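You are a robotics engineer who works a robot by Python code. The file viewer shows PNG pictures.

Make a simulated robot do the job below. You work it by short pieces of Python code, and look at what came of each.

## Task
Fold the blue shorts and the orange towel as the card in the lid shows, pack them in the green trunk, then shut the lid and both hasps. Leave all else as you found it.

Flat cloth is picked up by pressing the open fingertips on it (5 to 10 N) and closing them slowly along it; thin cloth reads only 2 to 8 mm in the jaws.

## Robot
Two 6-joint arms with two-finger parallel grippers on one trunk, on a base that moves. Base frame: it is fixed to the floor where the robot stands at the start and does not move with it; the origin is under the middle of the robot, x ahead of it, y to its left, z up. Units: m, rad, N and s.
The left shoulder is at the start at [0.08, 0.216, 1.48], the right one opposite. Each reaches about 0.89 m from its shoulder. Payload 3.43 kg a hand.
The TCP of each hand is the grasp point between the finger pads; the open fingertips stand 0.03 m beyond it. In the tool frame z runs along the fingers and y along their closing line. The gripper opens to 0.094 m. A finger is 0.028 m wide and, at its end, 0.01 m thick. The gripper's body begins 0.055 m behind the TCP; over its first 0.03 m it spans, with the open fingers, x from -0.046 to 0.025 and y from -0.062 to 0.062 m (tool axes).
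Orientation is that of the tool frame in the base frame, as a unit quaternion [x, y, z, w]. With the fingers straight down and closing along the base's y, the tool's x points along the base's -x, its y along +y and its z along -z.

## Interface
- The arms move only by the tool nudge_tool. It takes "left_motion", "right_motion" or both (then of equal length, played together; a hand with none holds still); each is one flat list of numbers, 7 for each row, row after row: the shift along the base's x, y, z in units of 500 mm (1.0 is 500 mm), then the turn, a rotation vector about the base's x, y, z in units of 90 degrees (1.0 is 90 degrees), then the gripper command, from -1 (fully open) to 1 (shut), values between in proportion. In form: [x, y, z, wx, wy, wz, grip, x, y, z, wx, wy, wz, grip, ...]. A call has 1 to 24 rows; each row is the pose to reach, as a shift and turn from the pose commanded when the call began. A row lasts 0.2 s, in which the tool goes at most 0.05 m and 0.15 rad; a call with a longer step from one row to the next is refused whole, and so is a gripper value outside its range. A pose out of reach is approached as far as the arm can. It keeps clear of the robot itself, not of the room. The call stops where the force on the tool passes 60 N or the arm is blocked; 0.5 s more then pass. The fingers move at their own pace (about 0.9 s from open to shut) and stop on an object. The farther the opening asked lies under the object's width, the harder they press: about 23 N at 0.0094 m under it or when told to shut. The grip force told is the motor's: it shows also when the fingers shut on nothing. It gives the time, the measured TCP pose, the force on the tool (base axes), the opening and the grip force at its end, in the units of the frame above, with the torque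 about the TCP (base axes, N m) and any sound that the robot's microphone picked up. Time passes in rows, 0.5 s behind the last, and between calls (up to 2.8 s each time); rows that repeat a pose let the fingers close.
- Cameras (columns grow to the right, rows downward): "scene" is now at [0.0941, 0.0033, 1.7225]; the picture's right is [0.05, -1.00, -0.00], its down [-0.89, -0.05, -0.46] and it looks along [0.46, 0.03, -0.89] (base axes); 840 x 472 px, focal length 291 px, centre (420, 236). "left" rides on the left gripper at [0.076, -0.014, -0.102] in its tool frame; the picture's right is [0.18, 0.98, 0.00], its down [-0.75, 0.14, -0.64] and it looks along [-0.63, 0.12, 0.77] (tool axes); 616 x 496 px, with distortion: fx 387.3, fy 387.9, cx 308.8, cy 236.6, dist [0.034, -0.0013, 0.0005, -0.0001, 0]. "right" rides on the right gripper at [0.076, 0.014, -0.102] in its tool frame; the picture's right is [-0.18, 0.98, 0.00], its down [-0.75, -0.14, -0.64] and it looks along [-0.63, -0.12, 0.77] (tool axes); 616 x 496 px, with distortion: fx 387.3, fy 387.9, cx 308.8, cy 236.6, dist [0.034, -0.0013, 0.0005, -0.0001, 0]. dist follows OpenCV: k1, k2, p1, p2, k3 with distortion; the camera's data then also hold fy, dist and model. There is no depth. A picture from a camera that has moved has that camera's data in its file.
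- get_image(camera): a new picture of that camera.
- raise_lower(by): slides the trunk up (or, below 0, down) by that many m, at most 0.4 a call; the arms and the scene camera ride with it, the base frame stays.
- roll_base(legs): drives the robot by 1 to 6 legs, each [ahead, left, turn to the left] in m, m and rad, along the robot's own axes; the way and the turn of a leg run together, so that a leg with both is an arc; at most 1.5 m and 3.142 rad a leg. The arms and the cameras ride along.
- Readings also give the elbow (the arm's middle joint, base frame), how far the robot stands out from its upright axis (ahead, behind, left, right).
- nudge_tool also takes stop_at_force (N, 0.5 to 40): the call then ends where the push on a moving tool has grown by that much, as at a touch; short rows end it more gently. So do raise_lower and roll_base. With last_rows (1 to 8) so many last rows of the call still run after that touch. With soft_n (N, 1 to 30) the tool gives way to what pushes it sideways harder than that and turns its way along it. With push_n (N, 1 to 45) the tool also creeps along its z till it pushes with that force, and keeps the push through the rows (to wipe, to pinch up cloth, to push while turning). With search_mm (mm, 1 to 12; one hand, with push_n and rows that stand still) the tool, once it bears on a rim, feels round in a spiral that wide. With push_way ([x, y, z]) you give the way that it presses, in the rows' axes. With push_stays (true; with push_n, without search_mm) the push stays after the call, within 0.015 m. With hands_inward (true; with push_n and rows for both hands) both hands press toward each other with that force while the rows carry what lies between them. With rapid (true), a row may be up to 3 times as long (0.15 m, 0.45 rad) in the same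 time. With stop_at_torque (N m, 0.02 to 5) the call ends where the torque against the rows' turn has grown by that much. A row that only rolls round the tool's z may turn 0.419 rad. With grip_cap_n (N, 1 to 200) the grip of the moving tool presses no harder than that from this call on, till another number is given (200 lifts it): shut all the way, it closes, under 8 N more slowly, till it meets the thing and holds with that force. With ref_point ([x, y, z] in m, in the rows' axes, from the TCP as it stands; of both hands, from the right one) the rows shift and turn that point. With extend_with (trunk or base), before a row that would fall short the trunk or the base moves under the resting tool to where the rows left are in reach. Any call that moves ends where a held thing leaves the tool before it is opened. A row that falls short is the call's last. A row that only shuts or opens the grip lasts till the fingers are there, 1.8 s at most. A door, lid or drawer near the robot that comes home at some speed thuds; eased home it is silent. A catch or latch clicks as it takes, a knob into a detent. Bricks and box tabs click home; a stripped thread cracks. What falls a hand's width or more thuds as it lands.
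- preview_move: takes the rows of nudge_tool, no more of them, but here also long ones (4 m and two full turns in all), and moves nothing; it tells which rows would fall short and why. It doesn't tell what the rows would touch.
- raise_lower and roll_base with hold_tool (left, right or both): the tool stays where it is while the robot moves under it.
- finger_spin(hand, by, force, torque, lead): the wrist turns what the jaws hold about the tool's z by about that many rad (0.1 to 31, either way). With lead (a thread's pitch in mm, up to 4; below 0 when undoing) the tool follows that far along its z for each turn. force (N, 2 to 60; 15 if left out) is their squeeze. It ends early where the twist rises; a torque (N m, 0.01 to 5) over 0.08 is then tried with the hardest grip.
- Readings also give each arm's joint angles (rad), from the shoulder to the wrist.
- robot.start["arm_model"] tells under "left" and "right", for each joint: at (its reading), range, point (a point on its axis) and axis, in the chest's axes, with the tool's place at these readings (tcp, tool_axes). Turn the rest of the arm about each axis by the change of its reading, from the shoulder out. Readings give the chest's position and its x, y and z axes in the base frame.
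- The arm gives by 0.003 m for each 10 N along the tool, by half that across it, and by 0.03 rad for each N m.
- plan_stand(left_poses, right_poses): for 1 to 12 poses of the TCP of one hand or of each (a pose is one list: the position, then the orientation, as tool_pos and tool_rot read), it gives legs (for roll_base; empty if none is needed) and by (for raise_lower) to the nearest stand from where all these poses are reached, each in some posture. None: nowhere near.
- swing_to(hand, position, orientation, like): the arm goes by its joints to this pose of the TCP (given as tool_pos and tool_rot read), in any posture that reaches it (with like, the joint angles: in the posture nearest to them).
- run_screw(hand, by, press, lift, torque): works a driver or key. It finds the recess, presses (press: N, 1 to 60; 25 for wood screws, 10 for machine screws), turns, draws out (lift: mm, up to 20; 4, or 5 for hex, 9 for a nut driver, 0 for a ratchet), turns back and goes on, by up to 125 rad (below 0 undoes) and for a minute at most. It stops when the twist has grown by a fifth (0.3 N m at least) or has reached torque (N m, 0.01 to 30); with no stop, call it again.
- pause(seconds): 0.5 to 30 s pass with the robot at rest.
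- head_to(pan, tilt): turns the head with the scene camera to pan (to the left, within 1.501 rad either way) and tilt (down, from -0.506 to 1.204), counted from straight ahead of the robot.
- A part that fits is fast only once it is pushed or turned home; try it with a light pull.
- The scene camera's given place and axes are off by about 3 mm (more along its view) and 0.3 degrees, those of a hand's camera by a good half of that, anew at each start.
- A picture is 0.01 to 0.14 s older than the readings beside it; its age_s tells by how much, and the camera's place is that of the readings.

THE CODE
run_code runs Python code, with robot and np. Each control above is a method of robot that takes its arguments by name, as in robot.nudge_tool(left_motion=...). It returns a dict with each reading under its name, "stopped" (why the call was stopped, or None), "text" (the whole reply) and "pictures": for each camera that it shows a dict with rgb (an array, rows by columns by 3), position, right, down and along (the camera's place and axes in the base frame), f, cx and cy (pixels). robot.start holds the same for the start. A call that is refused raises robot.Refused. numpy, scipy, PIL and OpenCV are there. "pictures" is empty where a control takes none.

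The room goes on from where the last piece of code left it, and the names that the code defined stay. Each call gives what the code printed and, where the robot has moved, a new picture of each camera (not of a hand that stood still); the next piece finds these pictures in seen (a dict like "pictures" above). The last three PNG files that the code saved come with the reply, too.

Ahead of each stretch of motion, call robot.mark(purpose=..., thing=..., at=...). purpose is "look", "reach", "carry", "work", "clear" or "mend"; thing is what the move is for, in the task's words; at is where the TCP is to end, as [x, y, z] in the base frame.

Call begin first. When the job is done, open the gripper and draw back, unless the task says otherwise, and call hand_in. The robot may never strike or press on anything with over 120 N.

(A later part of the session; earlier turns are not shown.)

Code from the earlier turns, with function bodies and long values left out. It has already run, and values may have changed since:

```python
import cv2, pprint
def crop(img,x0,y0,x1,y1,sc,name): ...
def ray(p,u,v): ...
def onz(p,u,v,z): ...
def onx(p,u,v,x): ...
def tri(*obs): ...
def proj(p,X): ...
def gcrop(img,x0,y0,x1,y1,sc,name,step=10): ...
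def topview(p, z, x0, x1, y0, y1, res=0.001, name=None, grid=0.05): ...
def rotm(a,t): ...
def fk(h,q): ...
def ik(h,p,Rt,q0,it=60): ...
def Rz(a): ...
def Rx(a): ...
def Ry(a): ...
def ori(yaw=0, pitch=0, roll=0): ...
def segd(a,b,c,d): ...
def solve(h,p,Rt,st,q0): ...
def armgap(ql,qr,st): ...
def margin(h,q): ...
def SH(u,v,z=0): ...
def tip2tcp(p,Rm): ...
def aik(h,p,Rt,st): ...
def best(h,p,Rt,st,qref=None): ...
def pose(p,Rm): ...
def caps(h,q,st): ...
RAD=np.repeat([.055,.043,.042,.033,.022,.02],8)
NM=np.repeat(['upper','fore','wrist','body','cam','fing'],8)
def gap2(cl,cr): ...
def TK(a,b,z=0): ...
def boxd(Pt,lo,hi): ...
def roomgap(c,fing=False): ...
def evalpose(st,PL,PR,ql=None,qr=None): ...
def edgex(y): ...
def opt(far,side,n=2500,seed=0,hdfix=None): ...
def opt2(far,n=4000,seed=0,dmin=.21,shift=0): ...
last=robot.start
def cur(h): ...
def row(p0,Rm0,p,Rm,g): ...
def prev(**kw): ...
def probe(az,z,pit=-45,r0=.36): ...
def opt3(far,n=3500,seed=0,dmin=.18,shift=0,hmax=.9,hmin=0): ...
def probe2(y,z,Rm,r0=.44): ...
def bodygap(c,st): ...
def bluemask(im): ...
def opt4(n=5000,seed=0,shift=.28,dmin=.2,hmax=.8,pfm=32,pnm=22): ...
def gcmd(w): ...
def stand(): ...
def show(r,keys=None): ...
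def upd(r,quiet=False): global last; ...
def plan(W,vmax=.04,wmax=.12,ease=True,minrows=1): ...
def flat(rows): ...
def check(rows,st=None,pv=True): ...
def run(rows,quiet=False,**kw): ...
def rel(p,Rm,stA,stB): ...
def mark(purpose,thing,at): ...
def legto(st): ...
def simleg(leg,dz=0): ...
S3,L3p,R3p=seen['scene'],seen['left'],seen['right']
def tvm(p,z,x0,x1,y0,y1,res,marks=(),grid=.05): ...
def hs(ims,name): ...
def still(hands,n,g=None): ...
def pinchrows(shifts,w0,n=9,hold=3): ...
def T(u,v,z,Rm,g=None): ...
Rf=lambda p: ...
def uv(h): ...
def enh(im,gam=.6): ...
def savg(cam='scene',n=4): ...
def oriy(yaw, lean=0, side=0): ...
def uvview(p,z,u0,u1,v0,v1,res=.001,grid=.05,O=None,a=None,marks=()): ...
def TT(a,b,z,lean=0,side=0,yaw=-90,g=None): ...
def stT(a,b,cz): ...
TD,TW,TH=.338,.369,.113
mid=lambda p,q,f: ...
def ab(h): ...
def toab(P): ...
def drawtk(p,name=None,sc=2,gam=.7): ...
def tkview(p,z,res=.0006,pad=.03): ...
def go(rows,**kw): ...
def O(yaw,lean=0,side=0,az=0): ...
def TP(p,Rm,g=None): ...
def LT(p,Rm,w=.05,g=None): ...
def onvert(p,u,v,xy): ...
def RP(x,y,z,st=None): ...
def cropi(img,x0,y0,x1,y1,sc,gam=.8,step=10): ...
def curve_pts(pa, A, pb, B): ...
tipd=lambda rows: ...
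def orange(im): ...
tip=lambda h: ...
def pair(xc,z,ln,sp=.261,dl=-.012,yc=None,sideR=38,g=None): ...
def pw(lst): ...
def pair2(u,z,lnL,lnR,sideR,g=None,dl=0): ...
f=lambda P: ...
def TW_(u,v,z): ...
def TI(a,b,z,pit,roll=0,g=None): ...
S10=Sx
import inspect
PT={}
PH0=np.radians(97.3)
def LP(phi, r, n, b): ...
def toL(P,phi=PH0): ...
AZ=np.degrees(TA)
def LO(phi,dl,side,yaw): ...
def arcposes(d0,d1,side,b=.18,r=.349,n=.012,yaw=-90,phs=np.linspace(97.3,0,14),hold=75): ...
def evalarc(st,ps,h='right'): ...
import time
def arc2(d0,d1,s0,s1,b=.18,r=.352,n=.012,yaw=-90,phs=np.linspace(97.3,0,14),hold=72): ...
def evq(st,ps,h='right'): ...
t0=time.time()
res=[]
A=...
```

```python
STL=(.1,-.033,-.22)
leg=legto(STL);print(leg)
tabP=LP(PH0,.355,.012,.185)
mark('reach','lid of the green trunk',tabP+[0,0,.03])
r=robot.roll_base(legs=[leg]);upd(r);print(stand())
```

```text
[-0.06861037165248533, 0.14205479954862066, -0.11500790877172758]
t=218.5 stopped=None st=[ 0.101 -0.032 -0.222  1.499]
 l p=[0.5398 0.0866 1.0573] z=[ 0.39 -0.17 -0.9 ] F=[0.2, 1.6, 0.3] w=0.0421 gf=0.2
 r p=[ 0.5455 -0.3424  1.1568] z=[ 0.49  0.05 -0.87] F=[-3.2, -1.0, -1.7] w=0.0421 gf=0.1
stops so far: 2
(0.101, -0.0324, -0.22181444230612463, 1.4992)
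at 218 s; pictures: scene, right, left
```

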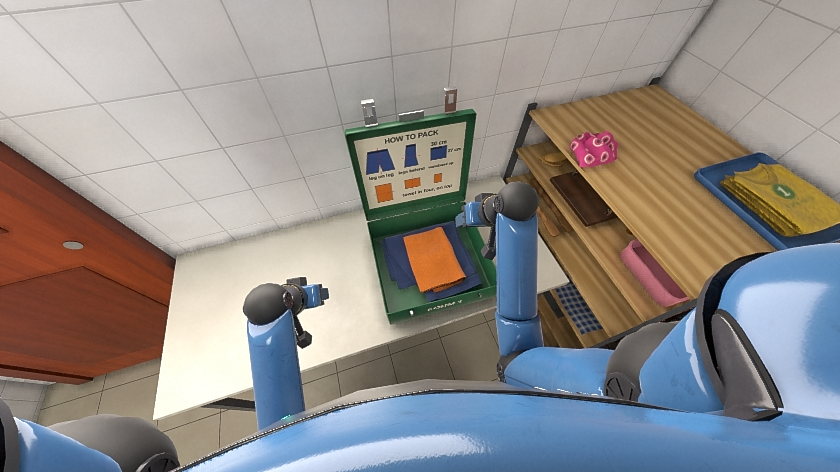

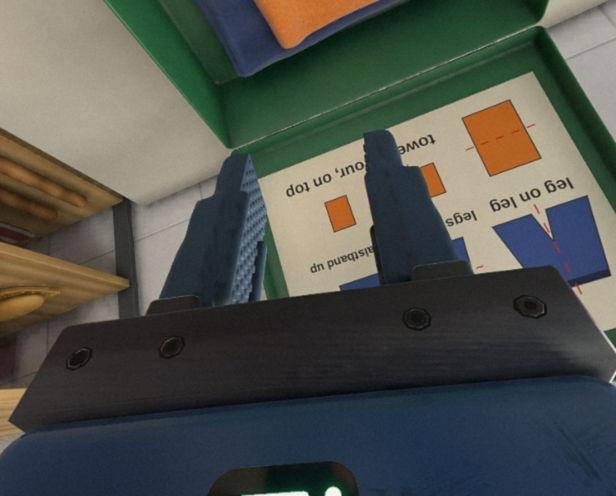

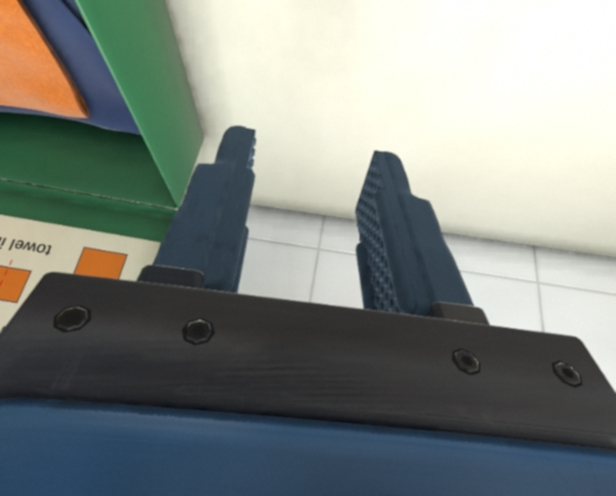

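```python
S12=savg('scene',6)
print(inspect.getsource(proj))
def ov(p,P,box,sc,gam=.8):
    im=cropi(p['rgb'],*box,sc,gam)
    for X in P:
        u,v=proj(p,X)[:2];cv2.circle(im,(int((u-box[0]+.5)*sc),int((v-box[1]+.5)*sc)),3,(255,0,0),1)
    return im
P=list(PT.values())+[TK(a,b,z) for a in(0,TD) for b in(0,TW) for z in(0,TH)]+[TK(-.013,b,.082) for b in(.077,.297)]
hs([ov(S12,P,(335,75,495,175),7)],'a.png');hs([ov(S12,P,(350,185,520,335),6)],'b.png')
```

```text
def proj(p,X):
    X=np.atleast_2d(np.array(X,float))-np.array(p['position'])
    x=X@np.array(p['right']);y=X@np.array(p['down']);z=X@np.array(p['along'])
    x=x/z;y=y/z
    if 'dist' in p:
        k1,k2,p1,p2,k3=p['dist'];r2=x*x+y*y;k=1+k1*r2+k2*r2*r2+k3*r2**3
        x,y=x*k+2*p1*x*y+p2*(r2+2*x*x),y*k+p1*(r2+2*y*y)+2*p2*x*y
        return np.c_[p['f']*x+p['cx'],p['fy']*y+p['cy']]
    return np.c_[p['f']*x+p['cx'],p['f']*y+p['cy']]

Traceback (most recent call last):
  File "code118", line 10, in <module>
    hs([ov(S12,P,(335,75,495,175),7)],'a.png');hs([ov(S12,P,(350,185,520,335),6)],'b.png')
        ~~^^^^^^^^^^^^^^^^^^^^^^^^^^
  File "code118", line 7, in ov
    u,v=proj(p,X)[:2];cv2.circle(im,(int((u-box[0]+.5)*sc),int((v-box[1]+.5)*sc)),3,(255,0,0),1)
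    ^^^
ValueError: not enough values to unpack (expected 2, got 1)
at 218 s; pictures: none, as the robot has not moved
```

```python
def ov(p,P,box,sc,gam=.8):
    im=cropi(p['rgb'],*box,sc,gam)
    for u,v in proj(p,P):cv2.circle(im,(int((u-box[0]+.5)*sc),int((v-box[1]+.5)*sc)),3,(255,0,0),1)
    return im
hs([ov(S12,P,(335,75,495,175),7)],'a.png');hs([ov(S12,P,(350,185,520,335),6)],'b.png')
```

```text
at 218 s; pictures: a.png, b.png
```

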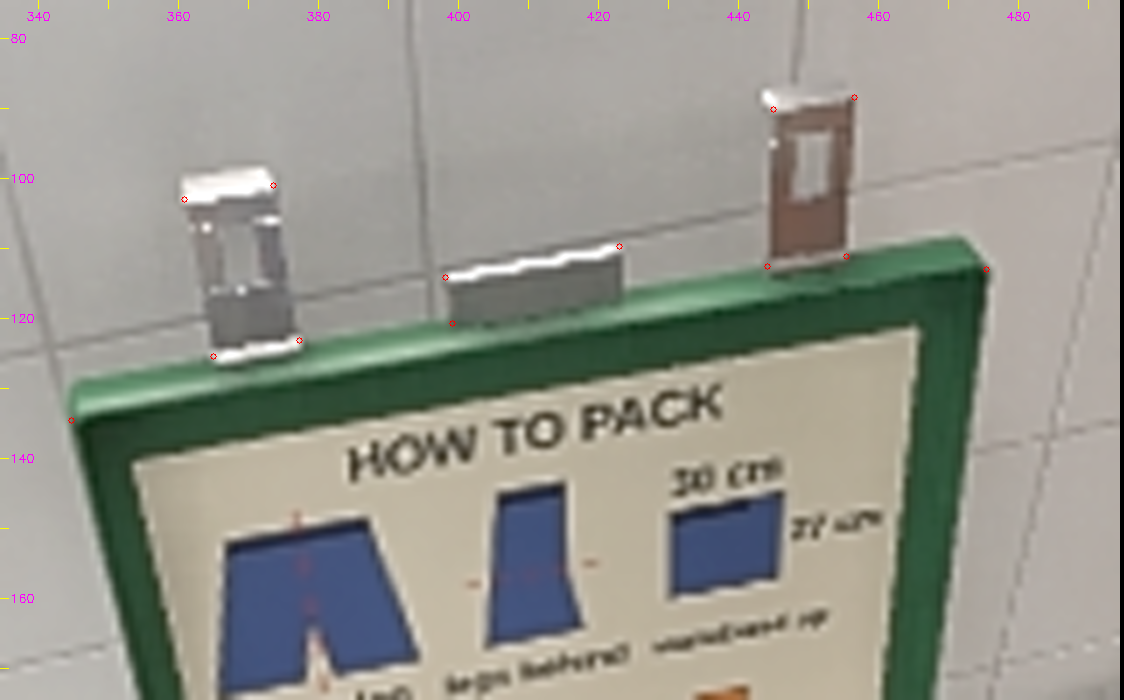

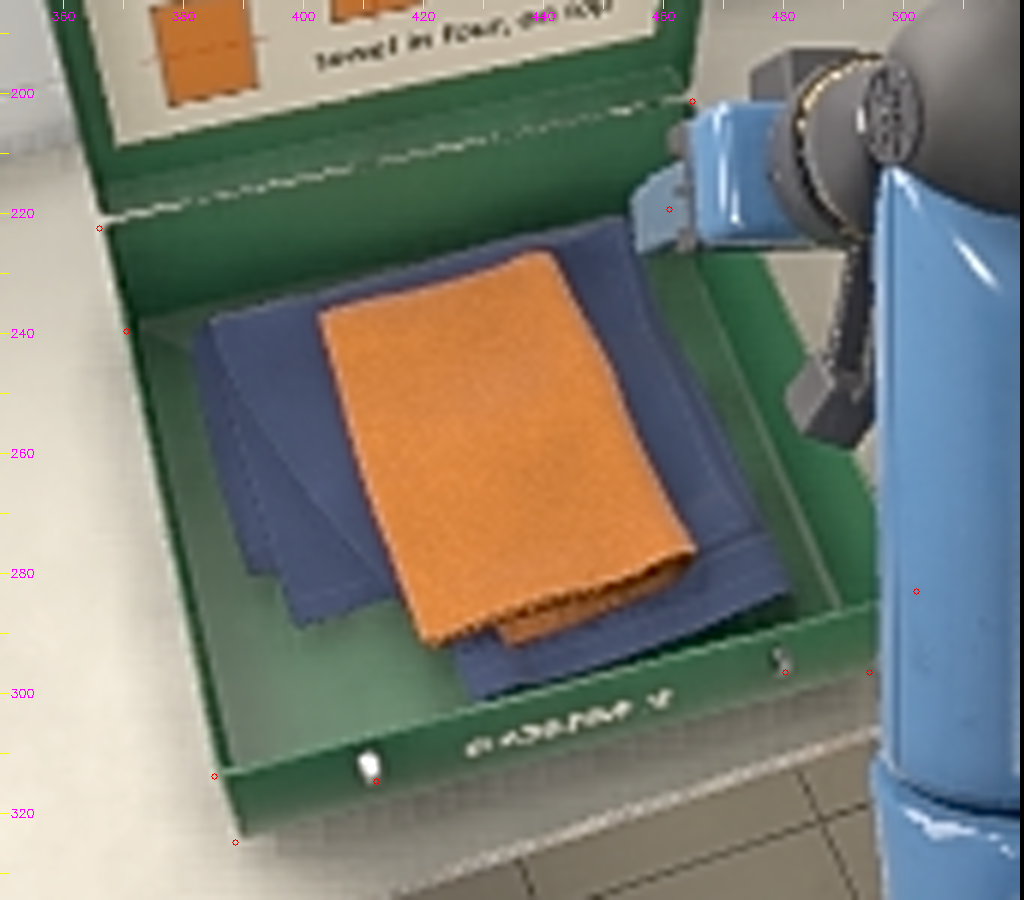

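```python
LIDOPEN=False
Rs=LO(PH0,20,12,-90)
tipS=LP(PH0,.353,.012,.186)
pre=tipS-0.036*Rs[:,2]
print(toL(pre),toab(pre))
g=gcmd(.03)
W={'right':[TP(TK(.27,.22,.485),O(-65,22,10,AZ),g),TP(pre,Rs,g)]}
rows=plan(W,.045,.135)
for p,Rm,gg in rows['right']:print(toab(p+.03*Rm[:,2]).round(3),end=' ')
mark('reach','tab of the trunk lid',tip2tcp(tipS,Rs))
r=go(rows)
```

```text
[ 0.3861 -0.      0.1935] [0.387  0.1935 0.496 ]
[0.116 0.261 0.346] [0.132 0.256 0.375] [0.15  0.251 0.402] [0.171 0.245 0.425] [0.192 0.24  0.446] [0.215 0.234 0.463] [0.239 0.228 0.475] [0.264 0.221 0.484] [0.291 0.215 0.488] [0.319 0.209 0.492] [0.351 0.202 0.495] [0.375 0.196 0.496] [0.387 0.193 0.496] rows 13 room L (0.223, 'tkL', 'body', '0') R (0.08, 'wall', 'body', '12') arms (0.32, 'upper', 'upper', '12') margin {'left': 9.0, 'right': -1.0} jump 1.18
NOT RUN: right hand would fall short: row 3, 4, 5, 6, 7, 8, 9, 10, 11, 12, 13 (row 3: joint 5 at its end (1 is at the shoulder); short by 0.023 m and 0.087 rad; another posture of the arm reaches the last pose; with extend_with the robot looks for a place from which the rows are in reach)
at 218 s; pictures: scene
```

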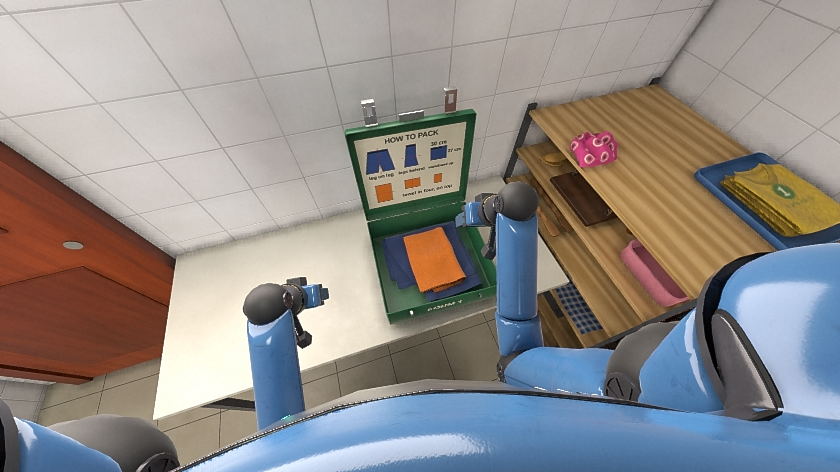

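```python
W={'right':[TP(TK(.2,.24,.43),O(-35,40,8,AZ),g),TP(TK(.31,.21,.492),O(-70,34,11,AZ),g),TP(pre,Rs,g)]}
rows=plan(W,.045,.135)
for p,Rm,gg in rows['right']:print(toab(p+.03*Rm[:,2]).round(3),round(best('right',p,Rm,stand())[1],2),end=' | ')
r=go(rows)
```

```text
[0.122 0.259 0.348] 0.15 | [0.149 0.253 0.38 ] 0.14 | [0.175 0.246 0.408] 0.15 | [0.201 0.24  0.431] 0.18 | [0.224 0.233 0.448] 0.15 | [0.247 0.227 0.464] 0.12 | [0.27  0.22  0.478] 0.12 | [0.292 0.214 0.487] 0.13 | [0.313 0.209 0.492] 0.15 | [0.332 0.205 0.494] 0.13 | [0.351 0.201 0.495] 0.13 | [0.368 0.197 0.496] 0.16 | [0.381 0.195 0.496] 0.21 | [0.387 0.193 0.496] 0.2 | rows 14 room L (0.223, 'tkL', 'body', '0') R (0.08, 'wall', 'body', '13') arms (0.311, 'body', 'upper', '7') margin {'left': 9.0, 'right': 0.12} jump 0.23
t=221.7 stopped=None st=[ 0.102 -0.035 -0.222  1.499]
 l p=[0.5402 0.0848 1.0572] z=[ 0.39 -0.17 -0.9 ] F=[-1.2, 1.0, -0.5] w=0.0421 gf=0.1
 r p=[ 0.8384 -0.3088  1.3242] z=[ 0.24  0.18 -0.95] F=[-3.0, 0.7, -1.5] w=0.0300 gf=0.1
right joints allow a turn about the tool's z of: [1.396, -4.538] |stops so far: 2
at 222 s; pictures: scene, right
```

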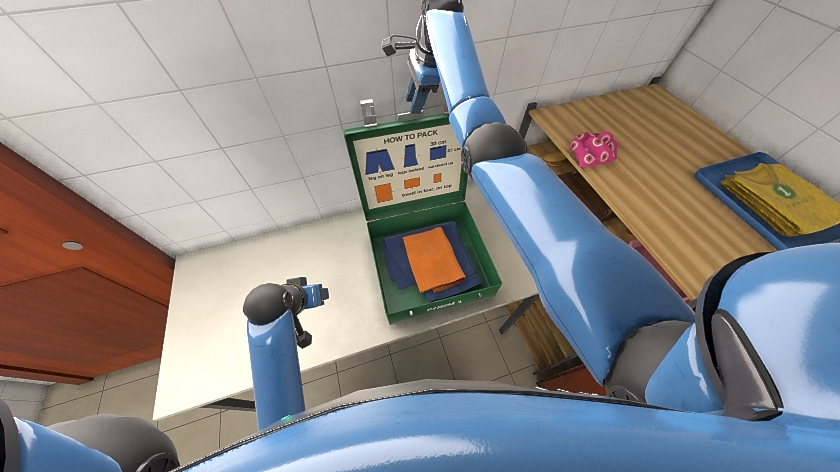

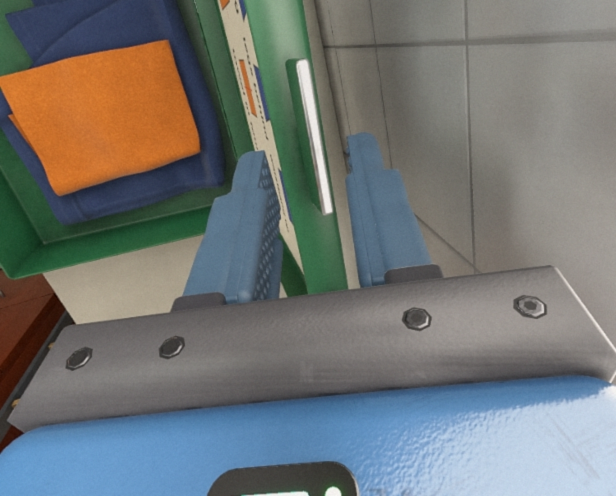

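```python
H1=savg('right',6)
P=[PT['tabTL'],PT['tabTR'],LP(PH0,.338,.012,.152),LP(PH0,.338,.012,.2205)]+[LP(PH0,.338,n,b) for n in(0,.025) for b in (.14,.16,.18,.2,.22,.24)]
hs([ov(H1,P,(230,0,400,260),4)],'a.png')
print(proj(H1,P).round(1))
```

```text
[[299.7  43.2]
 [327.5 204.5]
 [281.   45. ]
 [308.9 187.1]
 [248.3  19.5]
 [259.7  70.1]
 [270.  115.1]
 [279.1 155.7]
 [287.5 192.5]
 [295.1 226. ]
 [303.    8.6]
 [311.2  58.4]
 [318.6 102.9]
 [325.2 143.1]
 [331.3 179.6]
 [336.9 213. ]]
at 222 s; pictures: a.png
```

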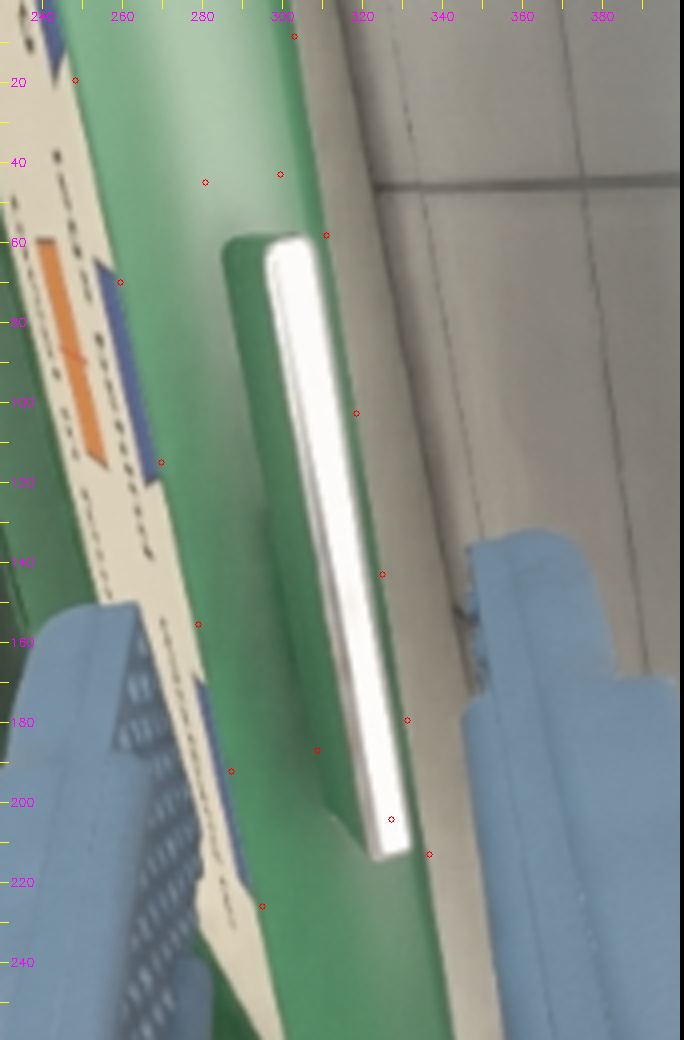

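```python
for nm,obs in {'TL':[(H1,301.5,59),(S12,398.5,114),(S10,379.5,132.5)],'TR':[(H1,327,213),(S12,423,109.5),(S10,406.5,130)]}.items():
    X,e=tri(*obs);print(nm,toL(X).round(4),np.round(e,4))
def onplaneL(p,u,v,k,val):
    o,d=ray(p,u,v);a=toL(o);b=toL(o+d)-a;return a+b*(val-a[k])/b[k]
# ends on planes of constant r
for r_ in (.362,.365,.368):
    A_=onplaneL(H1,301.5,59,0,r_);B_=onplaneL(H1,327,213,0,r_);print(r_,A_.round(4),B_.round(4),round(B_[2]-A_[2],4))
print('base', onplaneL(H1,285,61,2,.157).round(4),onplaneL(H1,311,203,2,.227).round(4))
for u,v in[(246,16),(268,121),(293,221),(305,16),(322,121),(337,221)]:print(onplaneL(H1,u,v,0,.338).round(4))
print(toL(tip('right')))
```

```text
TL [0.3669 0.0119 0.1543] [0.0034 0.0014 0.0023]
TR [0.3691 0.0098 0.221 ] [0.0023 0.001  0.0012]
0.362 [0.362  0.0133 0.158 ] [0.362  0.0124 0.2269] 0.0689
0.365 [0.365  0.0124 0.1578] [0.365  0.0115 0.2255] 0.0676
0.368 [0.368  0.0115 0.1577] [0.368  0.0107 0.2241] 0.0664
base [0.3695 0.0045 0.157 ] [0.3441 0.0099 0.227 ]
[ 0.338  -0.0006  0.1386]
[ 0.338  -0.0016  0.1824]
[ 0.338  -0.0005  0.2367]
[0.338  0.0253 0.1429]
[0.338  0.0252 0.1888]
[0.338  0.0243 0.2448]
[0.3858 0.001  0.1952]
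at 222 s; pictures: none, as the robot has not moved
```

```python
def lidpose(ph,r=.358,n=.012,b=.19):
    dl=np.interp(ph,[0,72,97.3],[-14,20,20]);sd=np.interp(ph,[0,72,97.3],[19,12,12]);phi=np.radians(ph)
    Rm=LO(phi,dl,sd,-90);return LP(phi,r,n,b)-0.022*Rm[:,2],Rm
ps=[lidpose(ph) for ph in np.linspace(97.3,0,24)]
e=evq(stand(),ps);print(e[0].round(2));print(e[1][:,[0,4,5,6]].T.round(2))
print(prev(right=ps)['text'])
p,Rm=ps[0];g1=gcmd(.014)
rows=plan({'right':[(p,Rm,gcmd(.022))]},.012,.1)
rows['right']+= [(p,Rm,g1)]*2
r=go(rows)
print(toL(tip('right')))
```

```text
[0.11 0.22 0.16 0.13 0.12 0.14 0.18 0.2  0.24 0.29 0.23 0.18 0.15 0.14 0.15 0.18 0.23 0.3  0.38 0.47 0.52 0.54 0.57 0.62]
[[-0.11 -0.11 -0.1  -0.1  -0.1  -0.1  -0.1  -0.09 -0.09 -0.08 -0.07 -0.06 -0.05 -0.04 -0.02 -0.    0.02  0.04  0.07  0.1   0.13  0.16  0.19  0.21]
 [ 0.21  0.22  0.22  0.23  0.23  0.23  0.23  0.24  0.25  0.26  0.27  0.28  0.31  0.34  0.38  0.44  0.53  0.66  0.82  1.04  1.27  1.5   1.7   1.87]
 [-1.64 -1.79 -1.85 -1.88 -1.88 -1.87 -1.83 -1.81 -1.77 -1.71 -1.63 -1.54 -1.42 -1.28 -1.14 -1.   -0.86 -0.74 -0.65 -0.59 -0.56 -0.58 -0.62 -0.68]
 [ 1.58  1.61  1.62  1.63  1.63  1.63  1.62  1.61  1.6   1.58  1.56  1.53  1.48  1.42  1.35  1.26  1.14  0.98  0.77  0.53  0.25 -0.02 -0.27 -0.48]]
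every row is in reach
rows 7 room L (0.222, 'tkL', 'body', '0') R (0.069, 'wall', 'body', '4') arms (0.319, 'upper', 'upper', '4') margin {'left': 9.0, 'right': 0.11} jump 0.04
t=223.7 stopped=None st=[ 0.101 -0.035 -0.222  1.499]
 l p=[0.5397 0.0849 1.0574] z=[ 0.39 -0.17 -0.9 ] F=[-0.9, 1.2, -0.8] w=0.0421 gf=0.1
 r p=[ 0.8464 -0.3031  1.2882] z=[ 0.23  0.18 -0.96] F=[-2.5, -0.4, 1.0] w=0.0144 gf=1.2
right joints allow a turn about the tool's z of: [1.396, -4.538] |stops so far: 2
[0.3509 0.0125 0.1887]
at 224 s; pictures: scene, right
```

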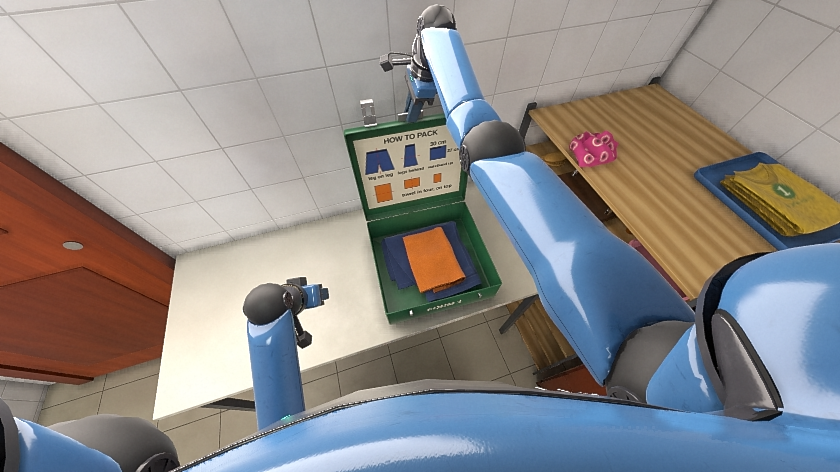

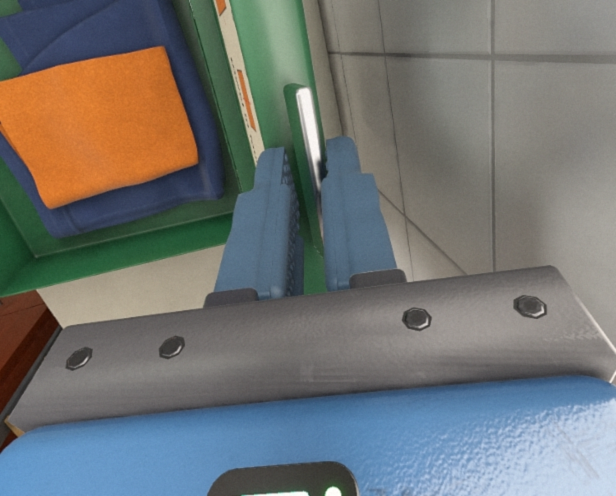

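```python
n=23;w=np.ones(n);w[:3]=[.25,.5,.8];w[-4:]=[.85,.65,.45,.22]
phs=97.3-(97.3-10)*np.cumsum(w)/w.sum()
q=np.array(last['right_joint angles']);gm=[]
for ph in phs:
    p,Rm=lidpose(ph);q,m=best('right',p,Rm,stand(),q);c=caps('right',q,stand())[:40]
    L=np.array([toL(x,np.radians(ph)) for x in c])
    d=np.minimum.reduce([boxd(L,[0,0,0],[.34,.025,TW]),boxd(L,[.34,.005,.28],[.412,.02,.315]),boxd(L,[.34,.005,.06],[.412,.02,.095])])-RAD[:40]
    gm.append((round(d.min(),3),str(NM[d.argmin()])))
print(min(gm))
rows={'right':[lidpose(ph)+(g1,) for ph in phs]}
if min(gm)[0]>.005:
    mark('work','lid of the green trunk',lidpose(0)[0])
    r=go(rows)
    print(toL(tip('right'),np.radians(10)))
```

```text
(np.float64(0.029), 'body')
rows 23 room L (0.222, 'tkL', 'body', '0') R (0.078, 'wall', 'body', '0') arms (0.246, 'body', 'cam', '15') margin {'left': 9.0, 'right': 0.12} jump 0.25
t=228.7 stopped=None st=[ 0.102 -0.035 -0.222  1.499]
 l p=[0.5403 0.0847 1.0573] z=[ 0.39 -0.17 -0.9 ] F=[-0.7, 1.7, -0.7] w=0.0421 gf=0.1
 r p=[ 0.4287 -0.2608  0.992 ] z=[ 0.93  0.22 -0.31] F=[-3.4, -2.9, -4.0] w=0.0144 gf=1.6
right joints allow a turn about the tool's z of: [2.967, -2.967] |stops so far: 2
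[0.349  0.0093 0.1878]
at 229 s; pictures: scene, right
```

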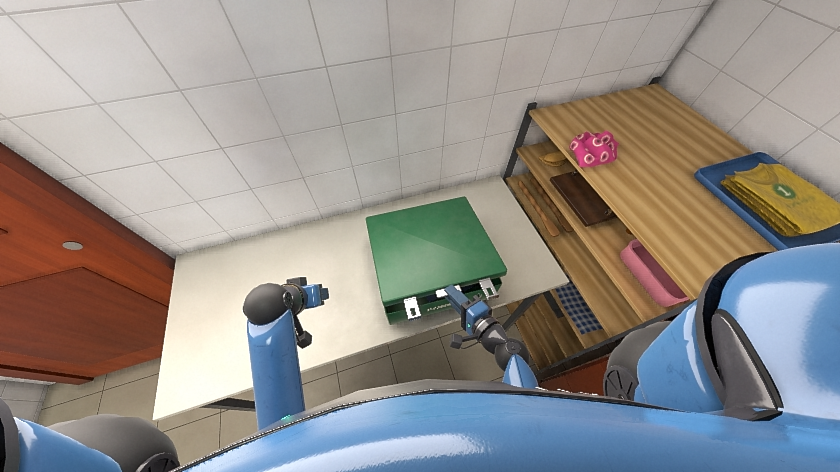

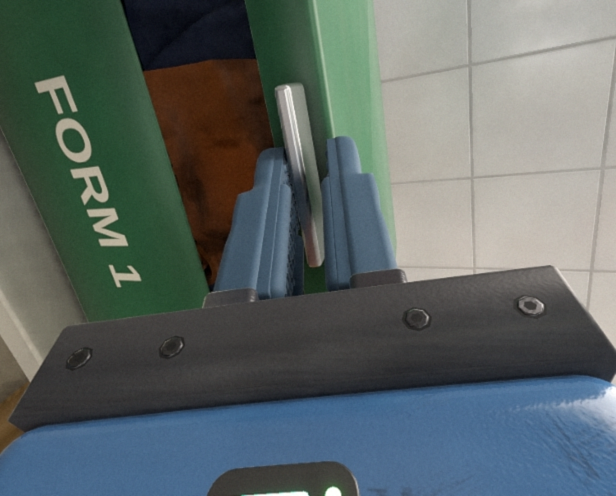

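```python
phs=[9,7.2,5.2,3.5,2.3,1.5,.9,.45,.1,-.1]
rows={'right':[lidpose(ph)+(g1,) for ph in phs]}
r=go(rows)
print(toab(tip('right')));print(r['text'][-600:])
```

```text
rows 10 room L (0.221, 'tkL', 'body', '0') R (0.078, 'tkF', 'body', '9') arms (0.286, 'body', 'cam', '0') margin {'left': 9.0, 'right': 0.54} jump 0.12
t=230.9 stopped=None st=[ 0.102 -0.035 -0.222  1.499]
 l p=[0.5402 0.0847 1.0572] z=[ 0.39 -0.17 -0.9 ] F=[-0.9, 1.9, -0.7] w=0.0421 gf=0.1
 r p=[ 0.4199 -0.2596  0.9311] z=[ 0.95  0.23 -0.23] F=[-3.2, -1.9, -0.6] w=0.0137 gf=0.0
right joints allow a turn about the tool's z of: [3.491, -2.443] |stops so far: 2
[-0.0124  0.1872  0.1242]
_force: [-3.2, -1.9, -0.6]
right_wrist_torque: [-0.01, -0.1, 0.21]
right_gripper_width: 0.0137
right_gripper_force: 0.0
right_joint angles: [0.208, -0.538, 0.0, 1.585, 1.868, -0.677, -0.476]
right_elbow: [-0.0081, -0.199, 1.169]
right joints allow a turn about the tool's z of: [3.491, -2.443]
trunk travel left (down, up): [-0.831, 0.009]
robot x, y, heading: [0.1028, -0.0351, -0.22]
stands out: [0.43, 0.39, 0.38, 0.37]
chest position: [0.1015, -0.0348, 1.4992]
chest axes: [[0.9755, -0.2201, -0.0001], [0.2201, 0.9755, 0.0001], [0.0001, -0.0001, 1.0]]
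head pan, tilt: [-0.15, 1.0]
stops so far: 2
at 231 s; pictures: scene, right
```

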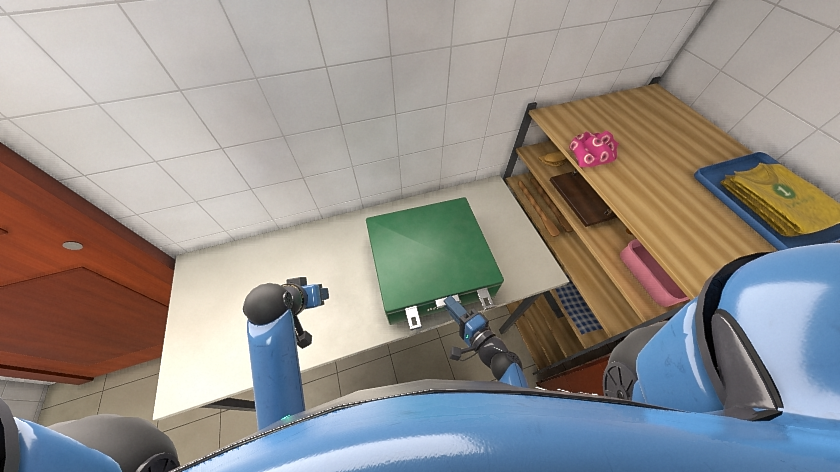

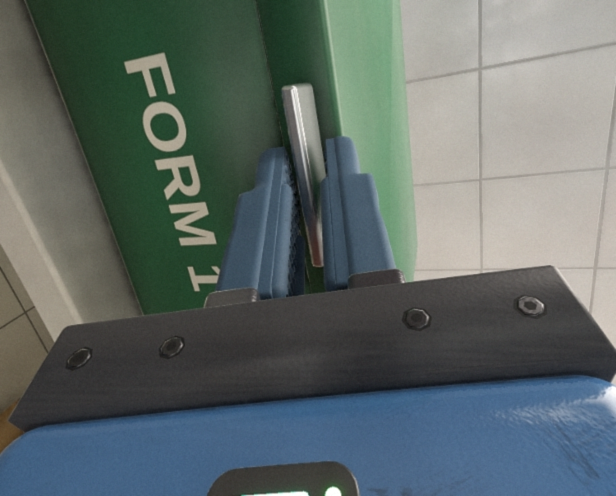

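```python
S13=savg('scene',8)
P=[LP(0,r_,.011,b) for r_ in(.348,.411) for b in(.0605,.0935,.2808,.3128)]+[TK(a,b,z) for a in(0,TD) for b in(0,TW) for z in(0,TH+.025)]
hs([ov(S13,P,(380,270,510,345),9,1.0)],'a.png')
hs([cropi(S3['rgb'],680,115,760,180,10,1.)],'b.png')
print(r['text'][:300])
```

```text
time: 230.9
left_tool_pos: [0.5402, 0.0847, 1.0572]
left_tool_rot: [0.099, 0.971, -0.066, 0.208]
left_wrist_force: [-0.9, 1.9, -0.7]
left_wrist_torque: [-0.4, -0.18, -0.15]
left_gripper_width: 0.0421
left_gripper_force: 0.1
left_joint angles: [0.059, -0.286, 0.0, 2.297, 0.105, -1.583, -0.016]
left_e
at 231 s; pictures: a.png, b.png
```

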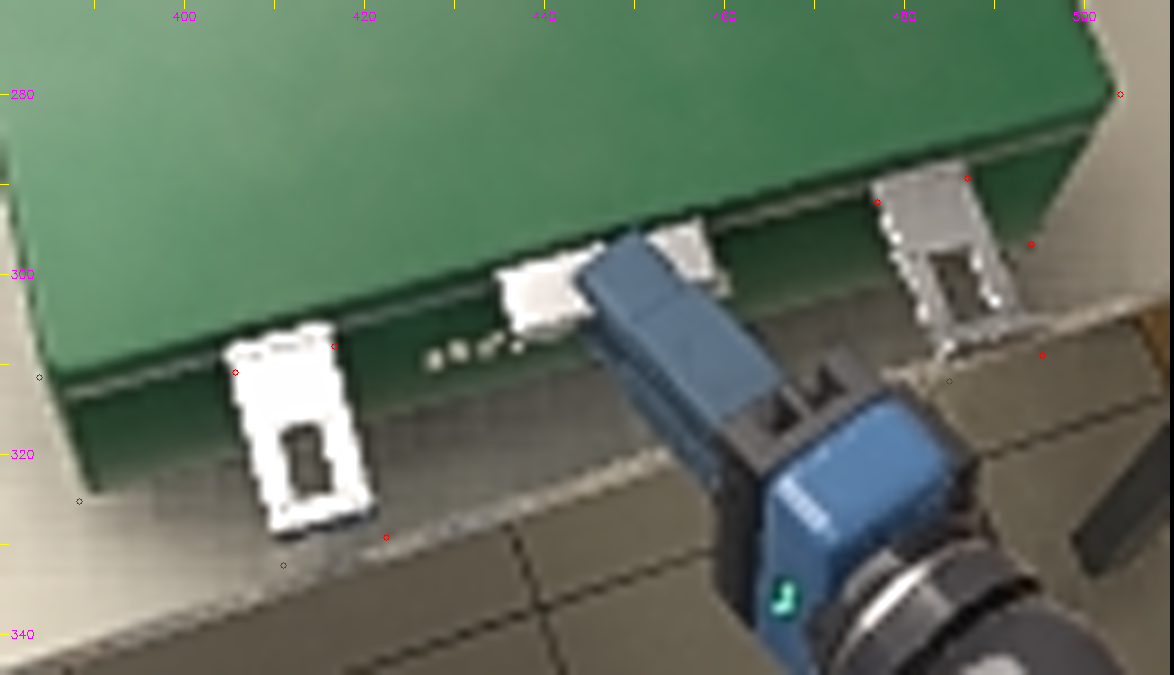

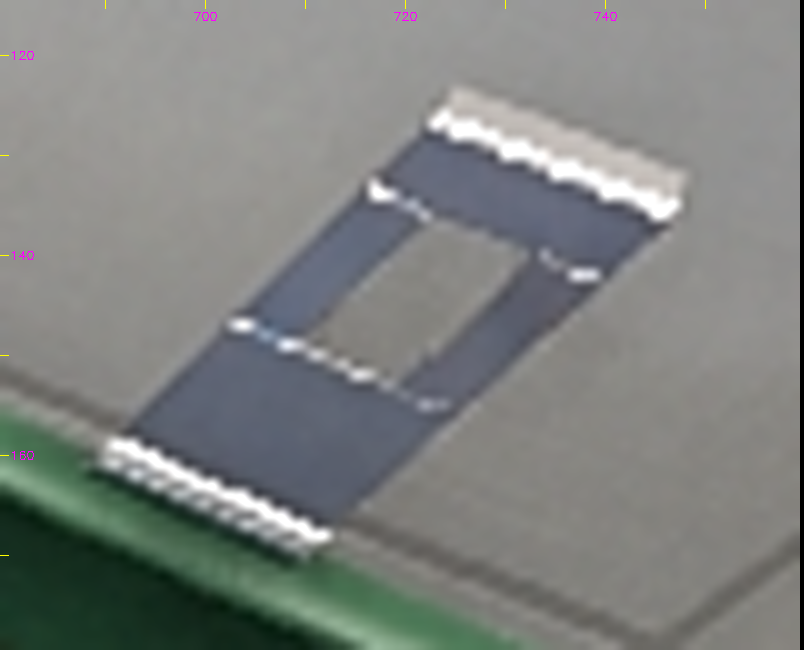

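```python
p0,Rm0=cur('right');t0_=tip('right')
gs=gcmd(0.0) if False else 1.0
W={'right':[TP(TK(-.042,.192,.133),O(-90,68,19,AZ),g1),TP(TK(-.058,.16,.168),O(-90,45,15,AZ),g1),TP(TK(-.070,.08,.165),O(-90,22,8,AZ),1.0)]}
rows=plan(W,.035,.125)
q=np.array(last['right_joint angles'])
for p,Rm,gg in rows['right']:
    q,m=best('right',p,Rm,stand(),q);print(toab(p+.03*Rm[:,2]).round(3),q.round(2),round(bodygap(caps('right',q,stand()),stand()),3),round(gg,2))
mark('reach','left hasp',W['right'][-1][0])
r=go(rows)
```

```text
[-0.027  0.19   0.127] [ 0.28 -0.58  0.    1.66  1.71 -0.71 -0.33] 0.016 0.7
[-0.043  0.192  0.135] [ 0.32 -0.64  0.    1.8   1.45 -0.72 -0.06] 0.003 0.7
[-0.048  0.187  0.147] [ 0.2  -0.69  0.    1.93  1.17 -0.64  0.29] 0.022 0.7
[-0.053  0.177  0.159] [ 0.03 -0.71  0.    2.06  0.79 -0.59  0.78] 0.056 0.7
[-0.057  0.165  0.167] [-0.15 -0.71  0.    2.14  0.41 -0.65  1.26] 0.061 0.7
[-0.06   0.151  0.168] [-0.32 -0.67  0.    2.19  0.15 -0.78  1.61] 0.056 0.75
[-0.064  0.132  0.167] [-0.48 -0.61  0.    2.22 -0.01 -0.97  1.86] 0.047 0.83
[-0.067  0.109  0.166] [-0.61 -0.53  0.    2.22 -0.08 -1.17  2.03] 0.039 0.91
[-0.069  0.09   0.165] [-0.69 -0.45  0.    2.2  -0.1  -1.31  2.12] 0.035 0.97
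[-0.07   0.08   0.165] [-0.73 -0.42  0.    2.19 -0.1  -1.38  2.15] 0.031 1.0
rows 10 room L (0.221, 'tkL', 'body', '0') R (0.094, 'tkF', 'body', '0') arms (0.144, 'body', 'cam', '9') margin {'left': 9.0, 'right': 0.34} jump 0.48
NOT RUN: right hand would fall short: row 2 (row 2: the arm would meet the robot's body; short by 0.019 m and 0.122 rad; another posture of the arm reaches the last pose; with extend_with the robot looks for a place from which the rows are in reach)
at 231 s; pictures: scene
```

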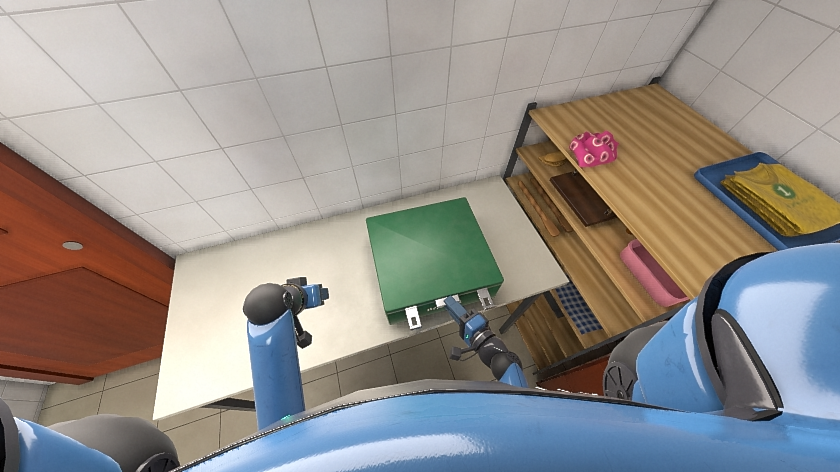

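```python
W={'right':[TP(TK(-.041,.172,.129),O(-90,66,18,AZ),g1),TP(TK(-.056,.145,.166),O(-90,44,17,AZ),g1),TP(TK(-.070,.08,.165),O(-90,22,8,AZ),1.0)]}
rows=plan(W,.035,.11)
q=np.array(last['right_joint angles'])
for p,Rm,gg in rows['right']:
    q,m=best('right',p,Rm,stand(),q);print(toab(p+.03*Rm[:,2]).round(3),q.round(2),round(bodygap(caps('right',q,stand()),stand()),3),round(gg,2))
r=go(rows)
```

```text
[-0.023  0.183  0.125] [ 0.18 -0.58  0.    1.64  1.8  -0.62 -0.38] 0.033 0.7
[-0.039  0.174  0.128] [ 0.08 -0.64  0.    1.76  1.61 -0.5  -0.14] 0.047 0.7
[-0.045  0.166  0.135] [-0.03 -0.67  0.    1.87  1.25 -0.41  0.3 ] 0.062 0.7
[-0.049  0.16   0.148] [-0.11 -0.69  0.    1.99  0.79 -0.44  0.83] 0.062 0.7
[-0.053  0.154  0.16 ] [-0.19 -0.7   0.    2.09  0.48 -0.56  1.21] 0.06 0.7
[-0.056  0.145  0.166] [-0.26 -0.68  0.    2.16  0.3  -0.71  1.45] 0.057 0.7
[-0.059  0.134  0.166] [-0.4  -0.64  0.    2.19  0.1  -0.84  1.72] 0.051 0.77
[-0.063  0.119  0.166] [-0.53 -0.58  0.    2.21 -0.01 -1.01  1.91] 0.044 0.85
[-0.066  0.102  0.166] [-0.63 -0.51  0.    2.21 -0.08 -1.19  2.05] 0.039 0.92
[-0.069  0.087  0.165] [-0.7  -0.45  0.    2.2  -0.1  -1.32  2.12] 0.034 0.97
[-0.07   0.08   0.165] [-0.73 -0.42  0.    2.19 -0.1  -1.38  2.15] 0.031 1.0
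rows 11 room L (0.221, 'tkL', 'body', '0') R (0.089, 'tkF', 'body', '0') arms (0.144, 'body', 'cam', '10') margin {'left': 9.0, 'right': 0.35} jump 0.53
t=234.3 stopped=None st=[ 0.101 -0.035 -0.222  1.499]
 l p=[0.5401 0.0848 1.0573] z=[ 0.39 -0.17 -0.9 ] F=[-1.0, 2.5, -0.6] w=0.0421 gf=0.0
 r p=[ 0.3913 -0.1429  0.9908] z=[ 0.39  0.1  -0.92] F=[-1.0, -2.1, -1.8] w=0.0000 gf=15.8
right joints allow a turn about the tool's z of: [0.698, -5.061] |stops so far: 2
at 234 s; pictures: scene, right
```

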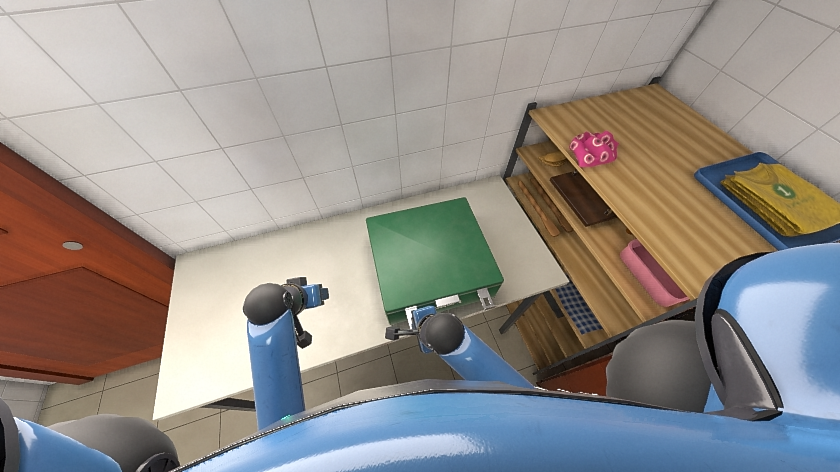

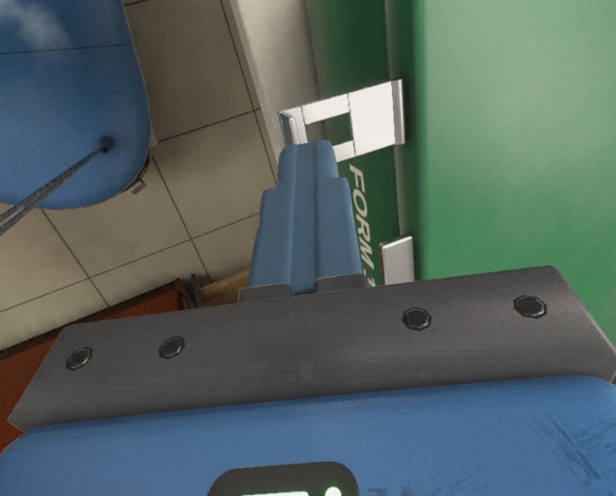

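```python
H2=savg('right',6)
hs([cropi(H2['rgb'],260,55,440,200,7,1.3)],'a.png')
def onT(p,u,v,k,val):
    o,d=ray(p,u,v);a=toab(o);b=toab(o+d)-a;return a+b*(val-a[k])/b[k]
print(toab(H2['position']))
```

```text
[-0.1096  0.0237  0.3007]
at 234 s; pictures: a.png
```

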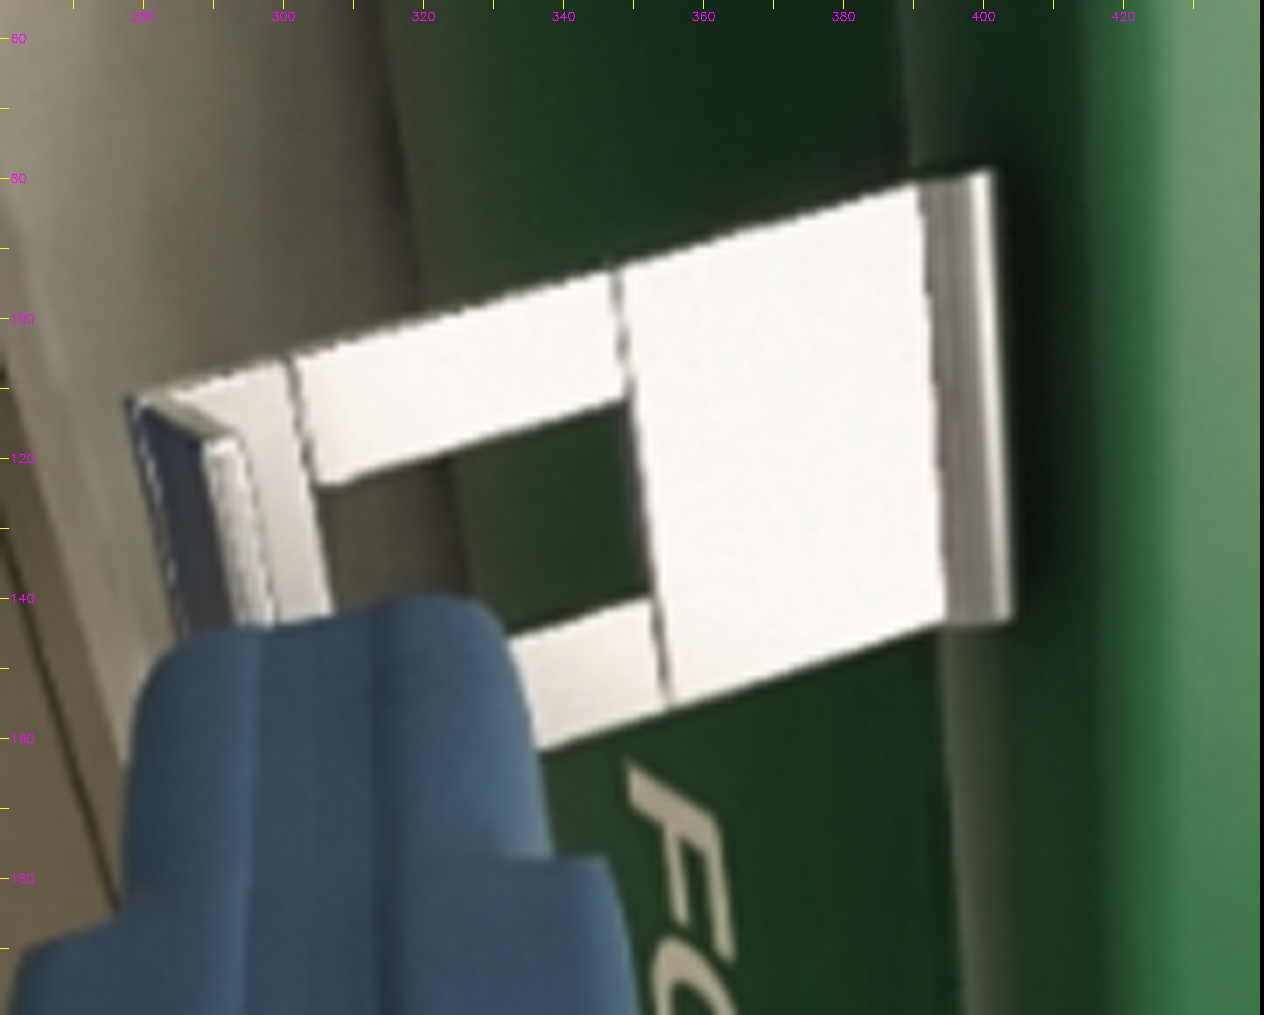

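```python
px={'hingeL':(396,80),'hingeR':(399.5,144),'slotInL':(347.5,92.5),'slotInR':(355,155.5),'slotOutL':(301,105.5),'endL':(278,111),'lipTopL':(291,117)}
for z in(.121,.125,.129):
    print(z,{k:onT(H2,u,v,2,z)[:2].round(4).tolist() for k,(u,v) in px.items()})
bL=onT(H2,347.5,92.5,2,.125)[1]
print({k:onT(H2,u,v,1,bL).round(4).tolist() for k,(u,v) in px.items() if k.endswith('L')})
print('foot',onT(H2,316,70,2,0).round(4),onT(H2,326,130,2,0).round(4))
print('band',onT(H2,388,60,2,.113).round(4),onT(H2,397,200,2,.113).round(4),'lid top edge',onT(H2,416,70,2,.136).round(4))
X,e=tri((H2,347.5,92.5),(S13,407.5,318));print(toab(X),e)
X,e=tri((H2,355,155.5),(S13,418.3,315));print(toab(X),e)
```

```text
0.121 {'hingeL': [-0.0034, 0.0666], 'hingeR': [-0.0037, 0.0995], 'slotInL': [-0.03, 0.0659], 'slotInR': [-0.0303, 0.0978], 'slotOutL': [-0.0543, 0.0657], 'endL': [-0.0657, 0.0653], 'lipTopL': [-0.0602, 0.0695]}
0.125 {'hingeL': [-0.0057, 0.0657], 'hingeR': [-0.006, 0.0978], 'slotInL': [-0.0318, 0.0649], 'slotInR': [-0.0321, 0.0962], 'slotOutL': [-0.0555, 0.0648], 'endL': [-0.0667, 0.0643], 'lipTopL': [-0.0613, 0.0685]}
0.129 {'hingeL': [-0.0081, 0.0647], 'hingeR': [-0.0084, 0.0961], 'slotInL': [-0.0336, 0.064], 'slotInR': [-0.0339, 0.0945], 'slotOutL': [-0.0567, 0.0638], 'endL': [-0.0677, 0.0634], 'lipTopL': [-0.0624, 0.0675]}
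{'hingeL': [-0.0075, 0.0649, 0.128], 'slotInL': [-0.0318, 0.0649, 0.125], 'slotOutL': [-0.0553, 0.0649, 0.1243], 'endL': [-0.066, 0.0649, 0.1224], 'lipTopL': [-0.0651, 0.0649, 0.1389]}
foot [0.0001 0.0719 0.    ] [0.0002 0.1184 0.    ]
band [-0.0025  0.0581  0.113 ] [-0.0031  0.1371  0.113 ] lid top edge [-0.0017  0.0613  0.136 ]
[-0.0375  0.0607  0.1404] [0.0012521521422024257, 0.0012521521422024934]
[-0.0351  0.0922  0.1341] [0.0009569037358884894, 0.0009569037358885087]
at 234 s; pictures: none, as the robot has not moved
```

```python
HH=np.array([-.0055,.124])
def hasppose(th,b,side,l0=20,l1=52):
    t=np.radians(th);lam=np.interp(th,[-15,0,90],[l0,l0,l1]);L=np.radians(lam)
    E=HH+.060*np.array([-np.cos(t),-np.sin(t)])+.014*np.array([-np.sin(t),np.cos(t)])
    E=E+np.interp(th,[0,60,90],[.002,.001,-.001])*np.array([np.cos(L),np.sin(L)])
    return TP(TK(E[0],b,E[1]),O(-90,lam,side,AZ),1.0)
ths=[-13,-2,11,25,39,52,64,74,81,86,89,91]
rows={'right':[hasppose(th,.081,10) for th in ths]}
q=np.array(last['right_joint angles'])
for p,Rm,gg in rows['right']:
    q,m=best('right',p,Rm,stand(),q);print(toab(p+.03*Rm[:,2]).round(3),q.round(2),round(bodygap(caps('right',q,stand()),stand()),3))
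mark('work','left hasp',rows['right'][-1][0])
r=go(rows)
if r:print([l for l in r['text'].split('\n') if 'sound' in l.lower() or 'click' in l.lower()],toab(tip('right')))
```

```text
[-0.059  0.081  0.152] [-0.64 -0.39  0.    2.13 -0.02 -1.36  2.07] 0.037
[-0.063  0.081  0.141] [-0.65 -0.4   0.    2.11 -0.02 -1.32  2.08] 0.036
[-0.065  0.081  0.127] [-0.69 -0.44  0.    2.07 -0.08 -1.19  2.12] 0.034
[-0.064  0.081  0.112] [-0.74 -0.47  0.    2.02 -0.16 -1.04  2.2 ] 0.031
[-0.06   0.081  0.098] [-0.79 -0.49  0.    1.95 -0.27 -0.9   2.29] 0.026
[-0.053  0.081  0.086] [-0.81 -0.49  0.    1.87 -0.38 -0.78  2.4 ] 0.023
[-0.044  0.081  0.077] [-0.83 -0.48  0.    1.8  -0.51 -0.68  2.51] 0.022
[-0.035  0.081  0.07 ] [-0.84 -0.46  0.    1.74 -0.64 -0.61  2.62] 0.022
[-0.029  0.081  0.067] [-0.84 -0.45  0.    1.69 -0.74 -0.57  2.71] 0.021
[-0.024  0.081  0.065] [-0.84 -0.44  0.    1.66 -0.82 -0.54  2.78] 0.021
[-0.021  0.081  0.064] [-0.84 -0.43  0.    1.64 -0.87 -0.52  2.83] 0.022
[-0.019  0.081  0.063] [-0.83 -0.43  0.    1.63 -0.88 -0.52  2.84] 0.022
rows 12 room L (0.221, 'tkL', 'body', '0') R (0.054, 'tkF', 'body', '11') arms (0.141, 'body', 'cam', '0') margin {'left': 9.0, 'right': 0.17} jump 0.15
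t=237.0 stopped=None st=[ 0.098 -0.034 -0.222  1.499]
 l p=[0.5376 0.0854 1.0582] z=[ 0.39 -0.17 -0.9 ] F=[-1.1, 2.2, 0.3] w=0.0421 gf=0.1
 r p=[ 0.4239 -0.1479  0.8838] z=[ 0.79  0.09 -0.6 ] F=[-14.2, -0.1, 5.5] w=0.0000 gf=15.5
right joints allow a turn about the tool's z of: [0.175, -5.76] |stops so far: 2
[] [-0.0245  0.0802  0.0657]
at 237 s; pictures: scene, right
```

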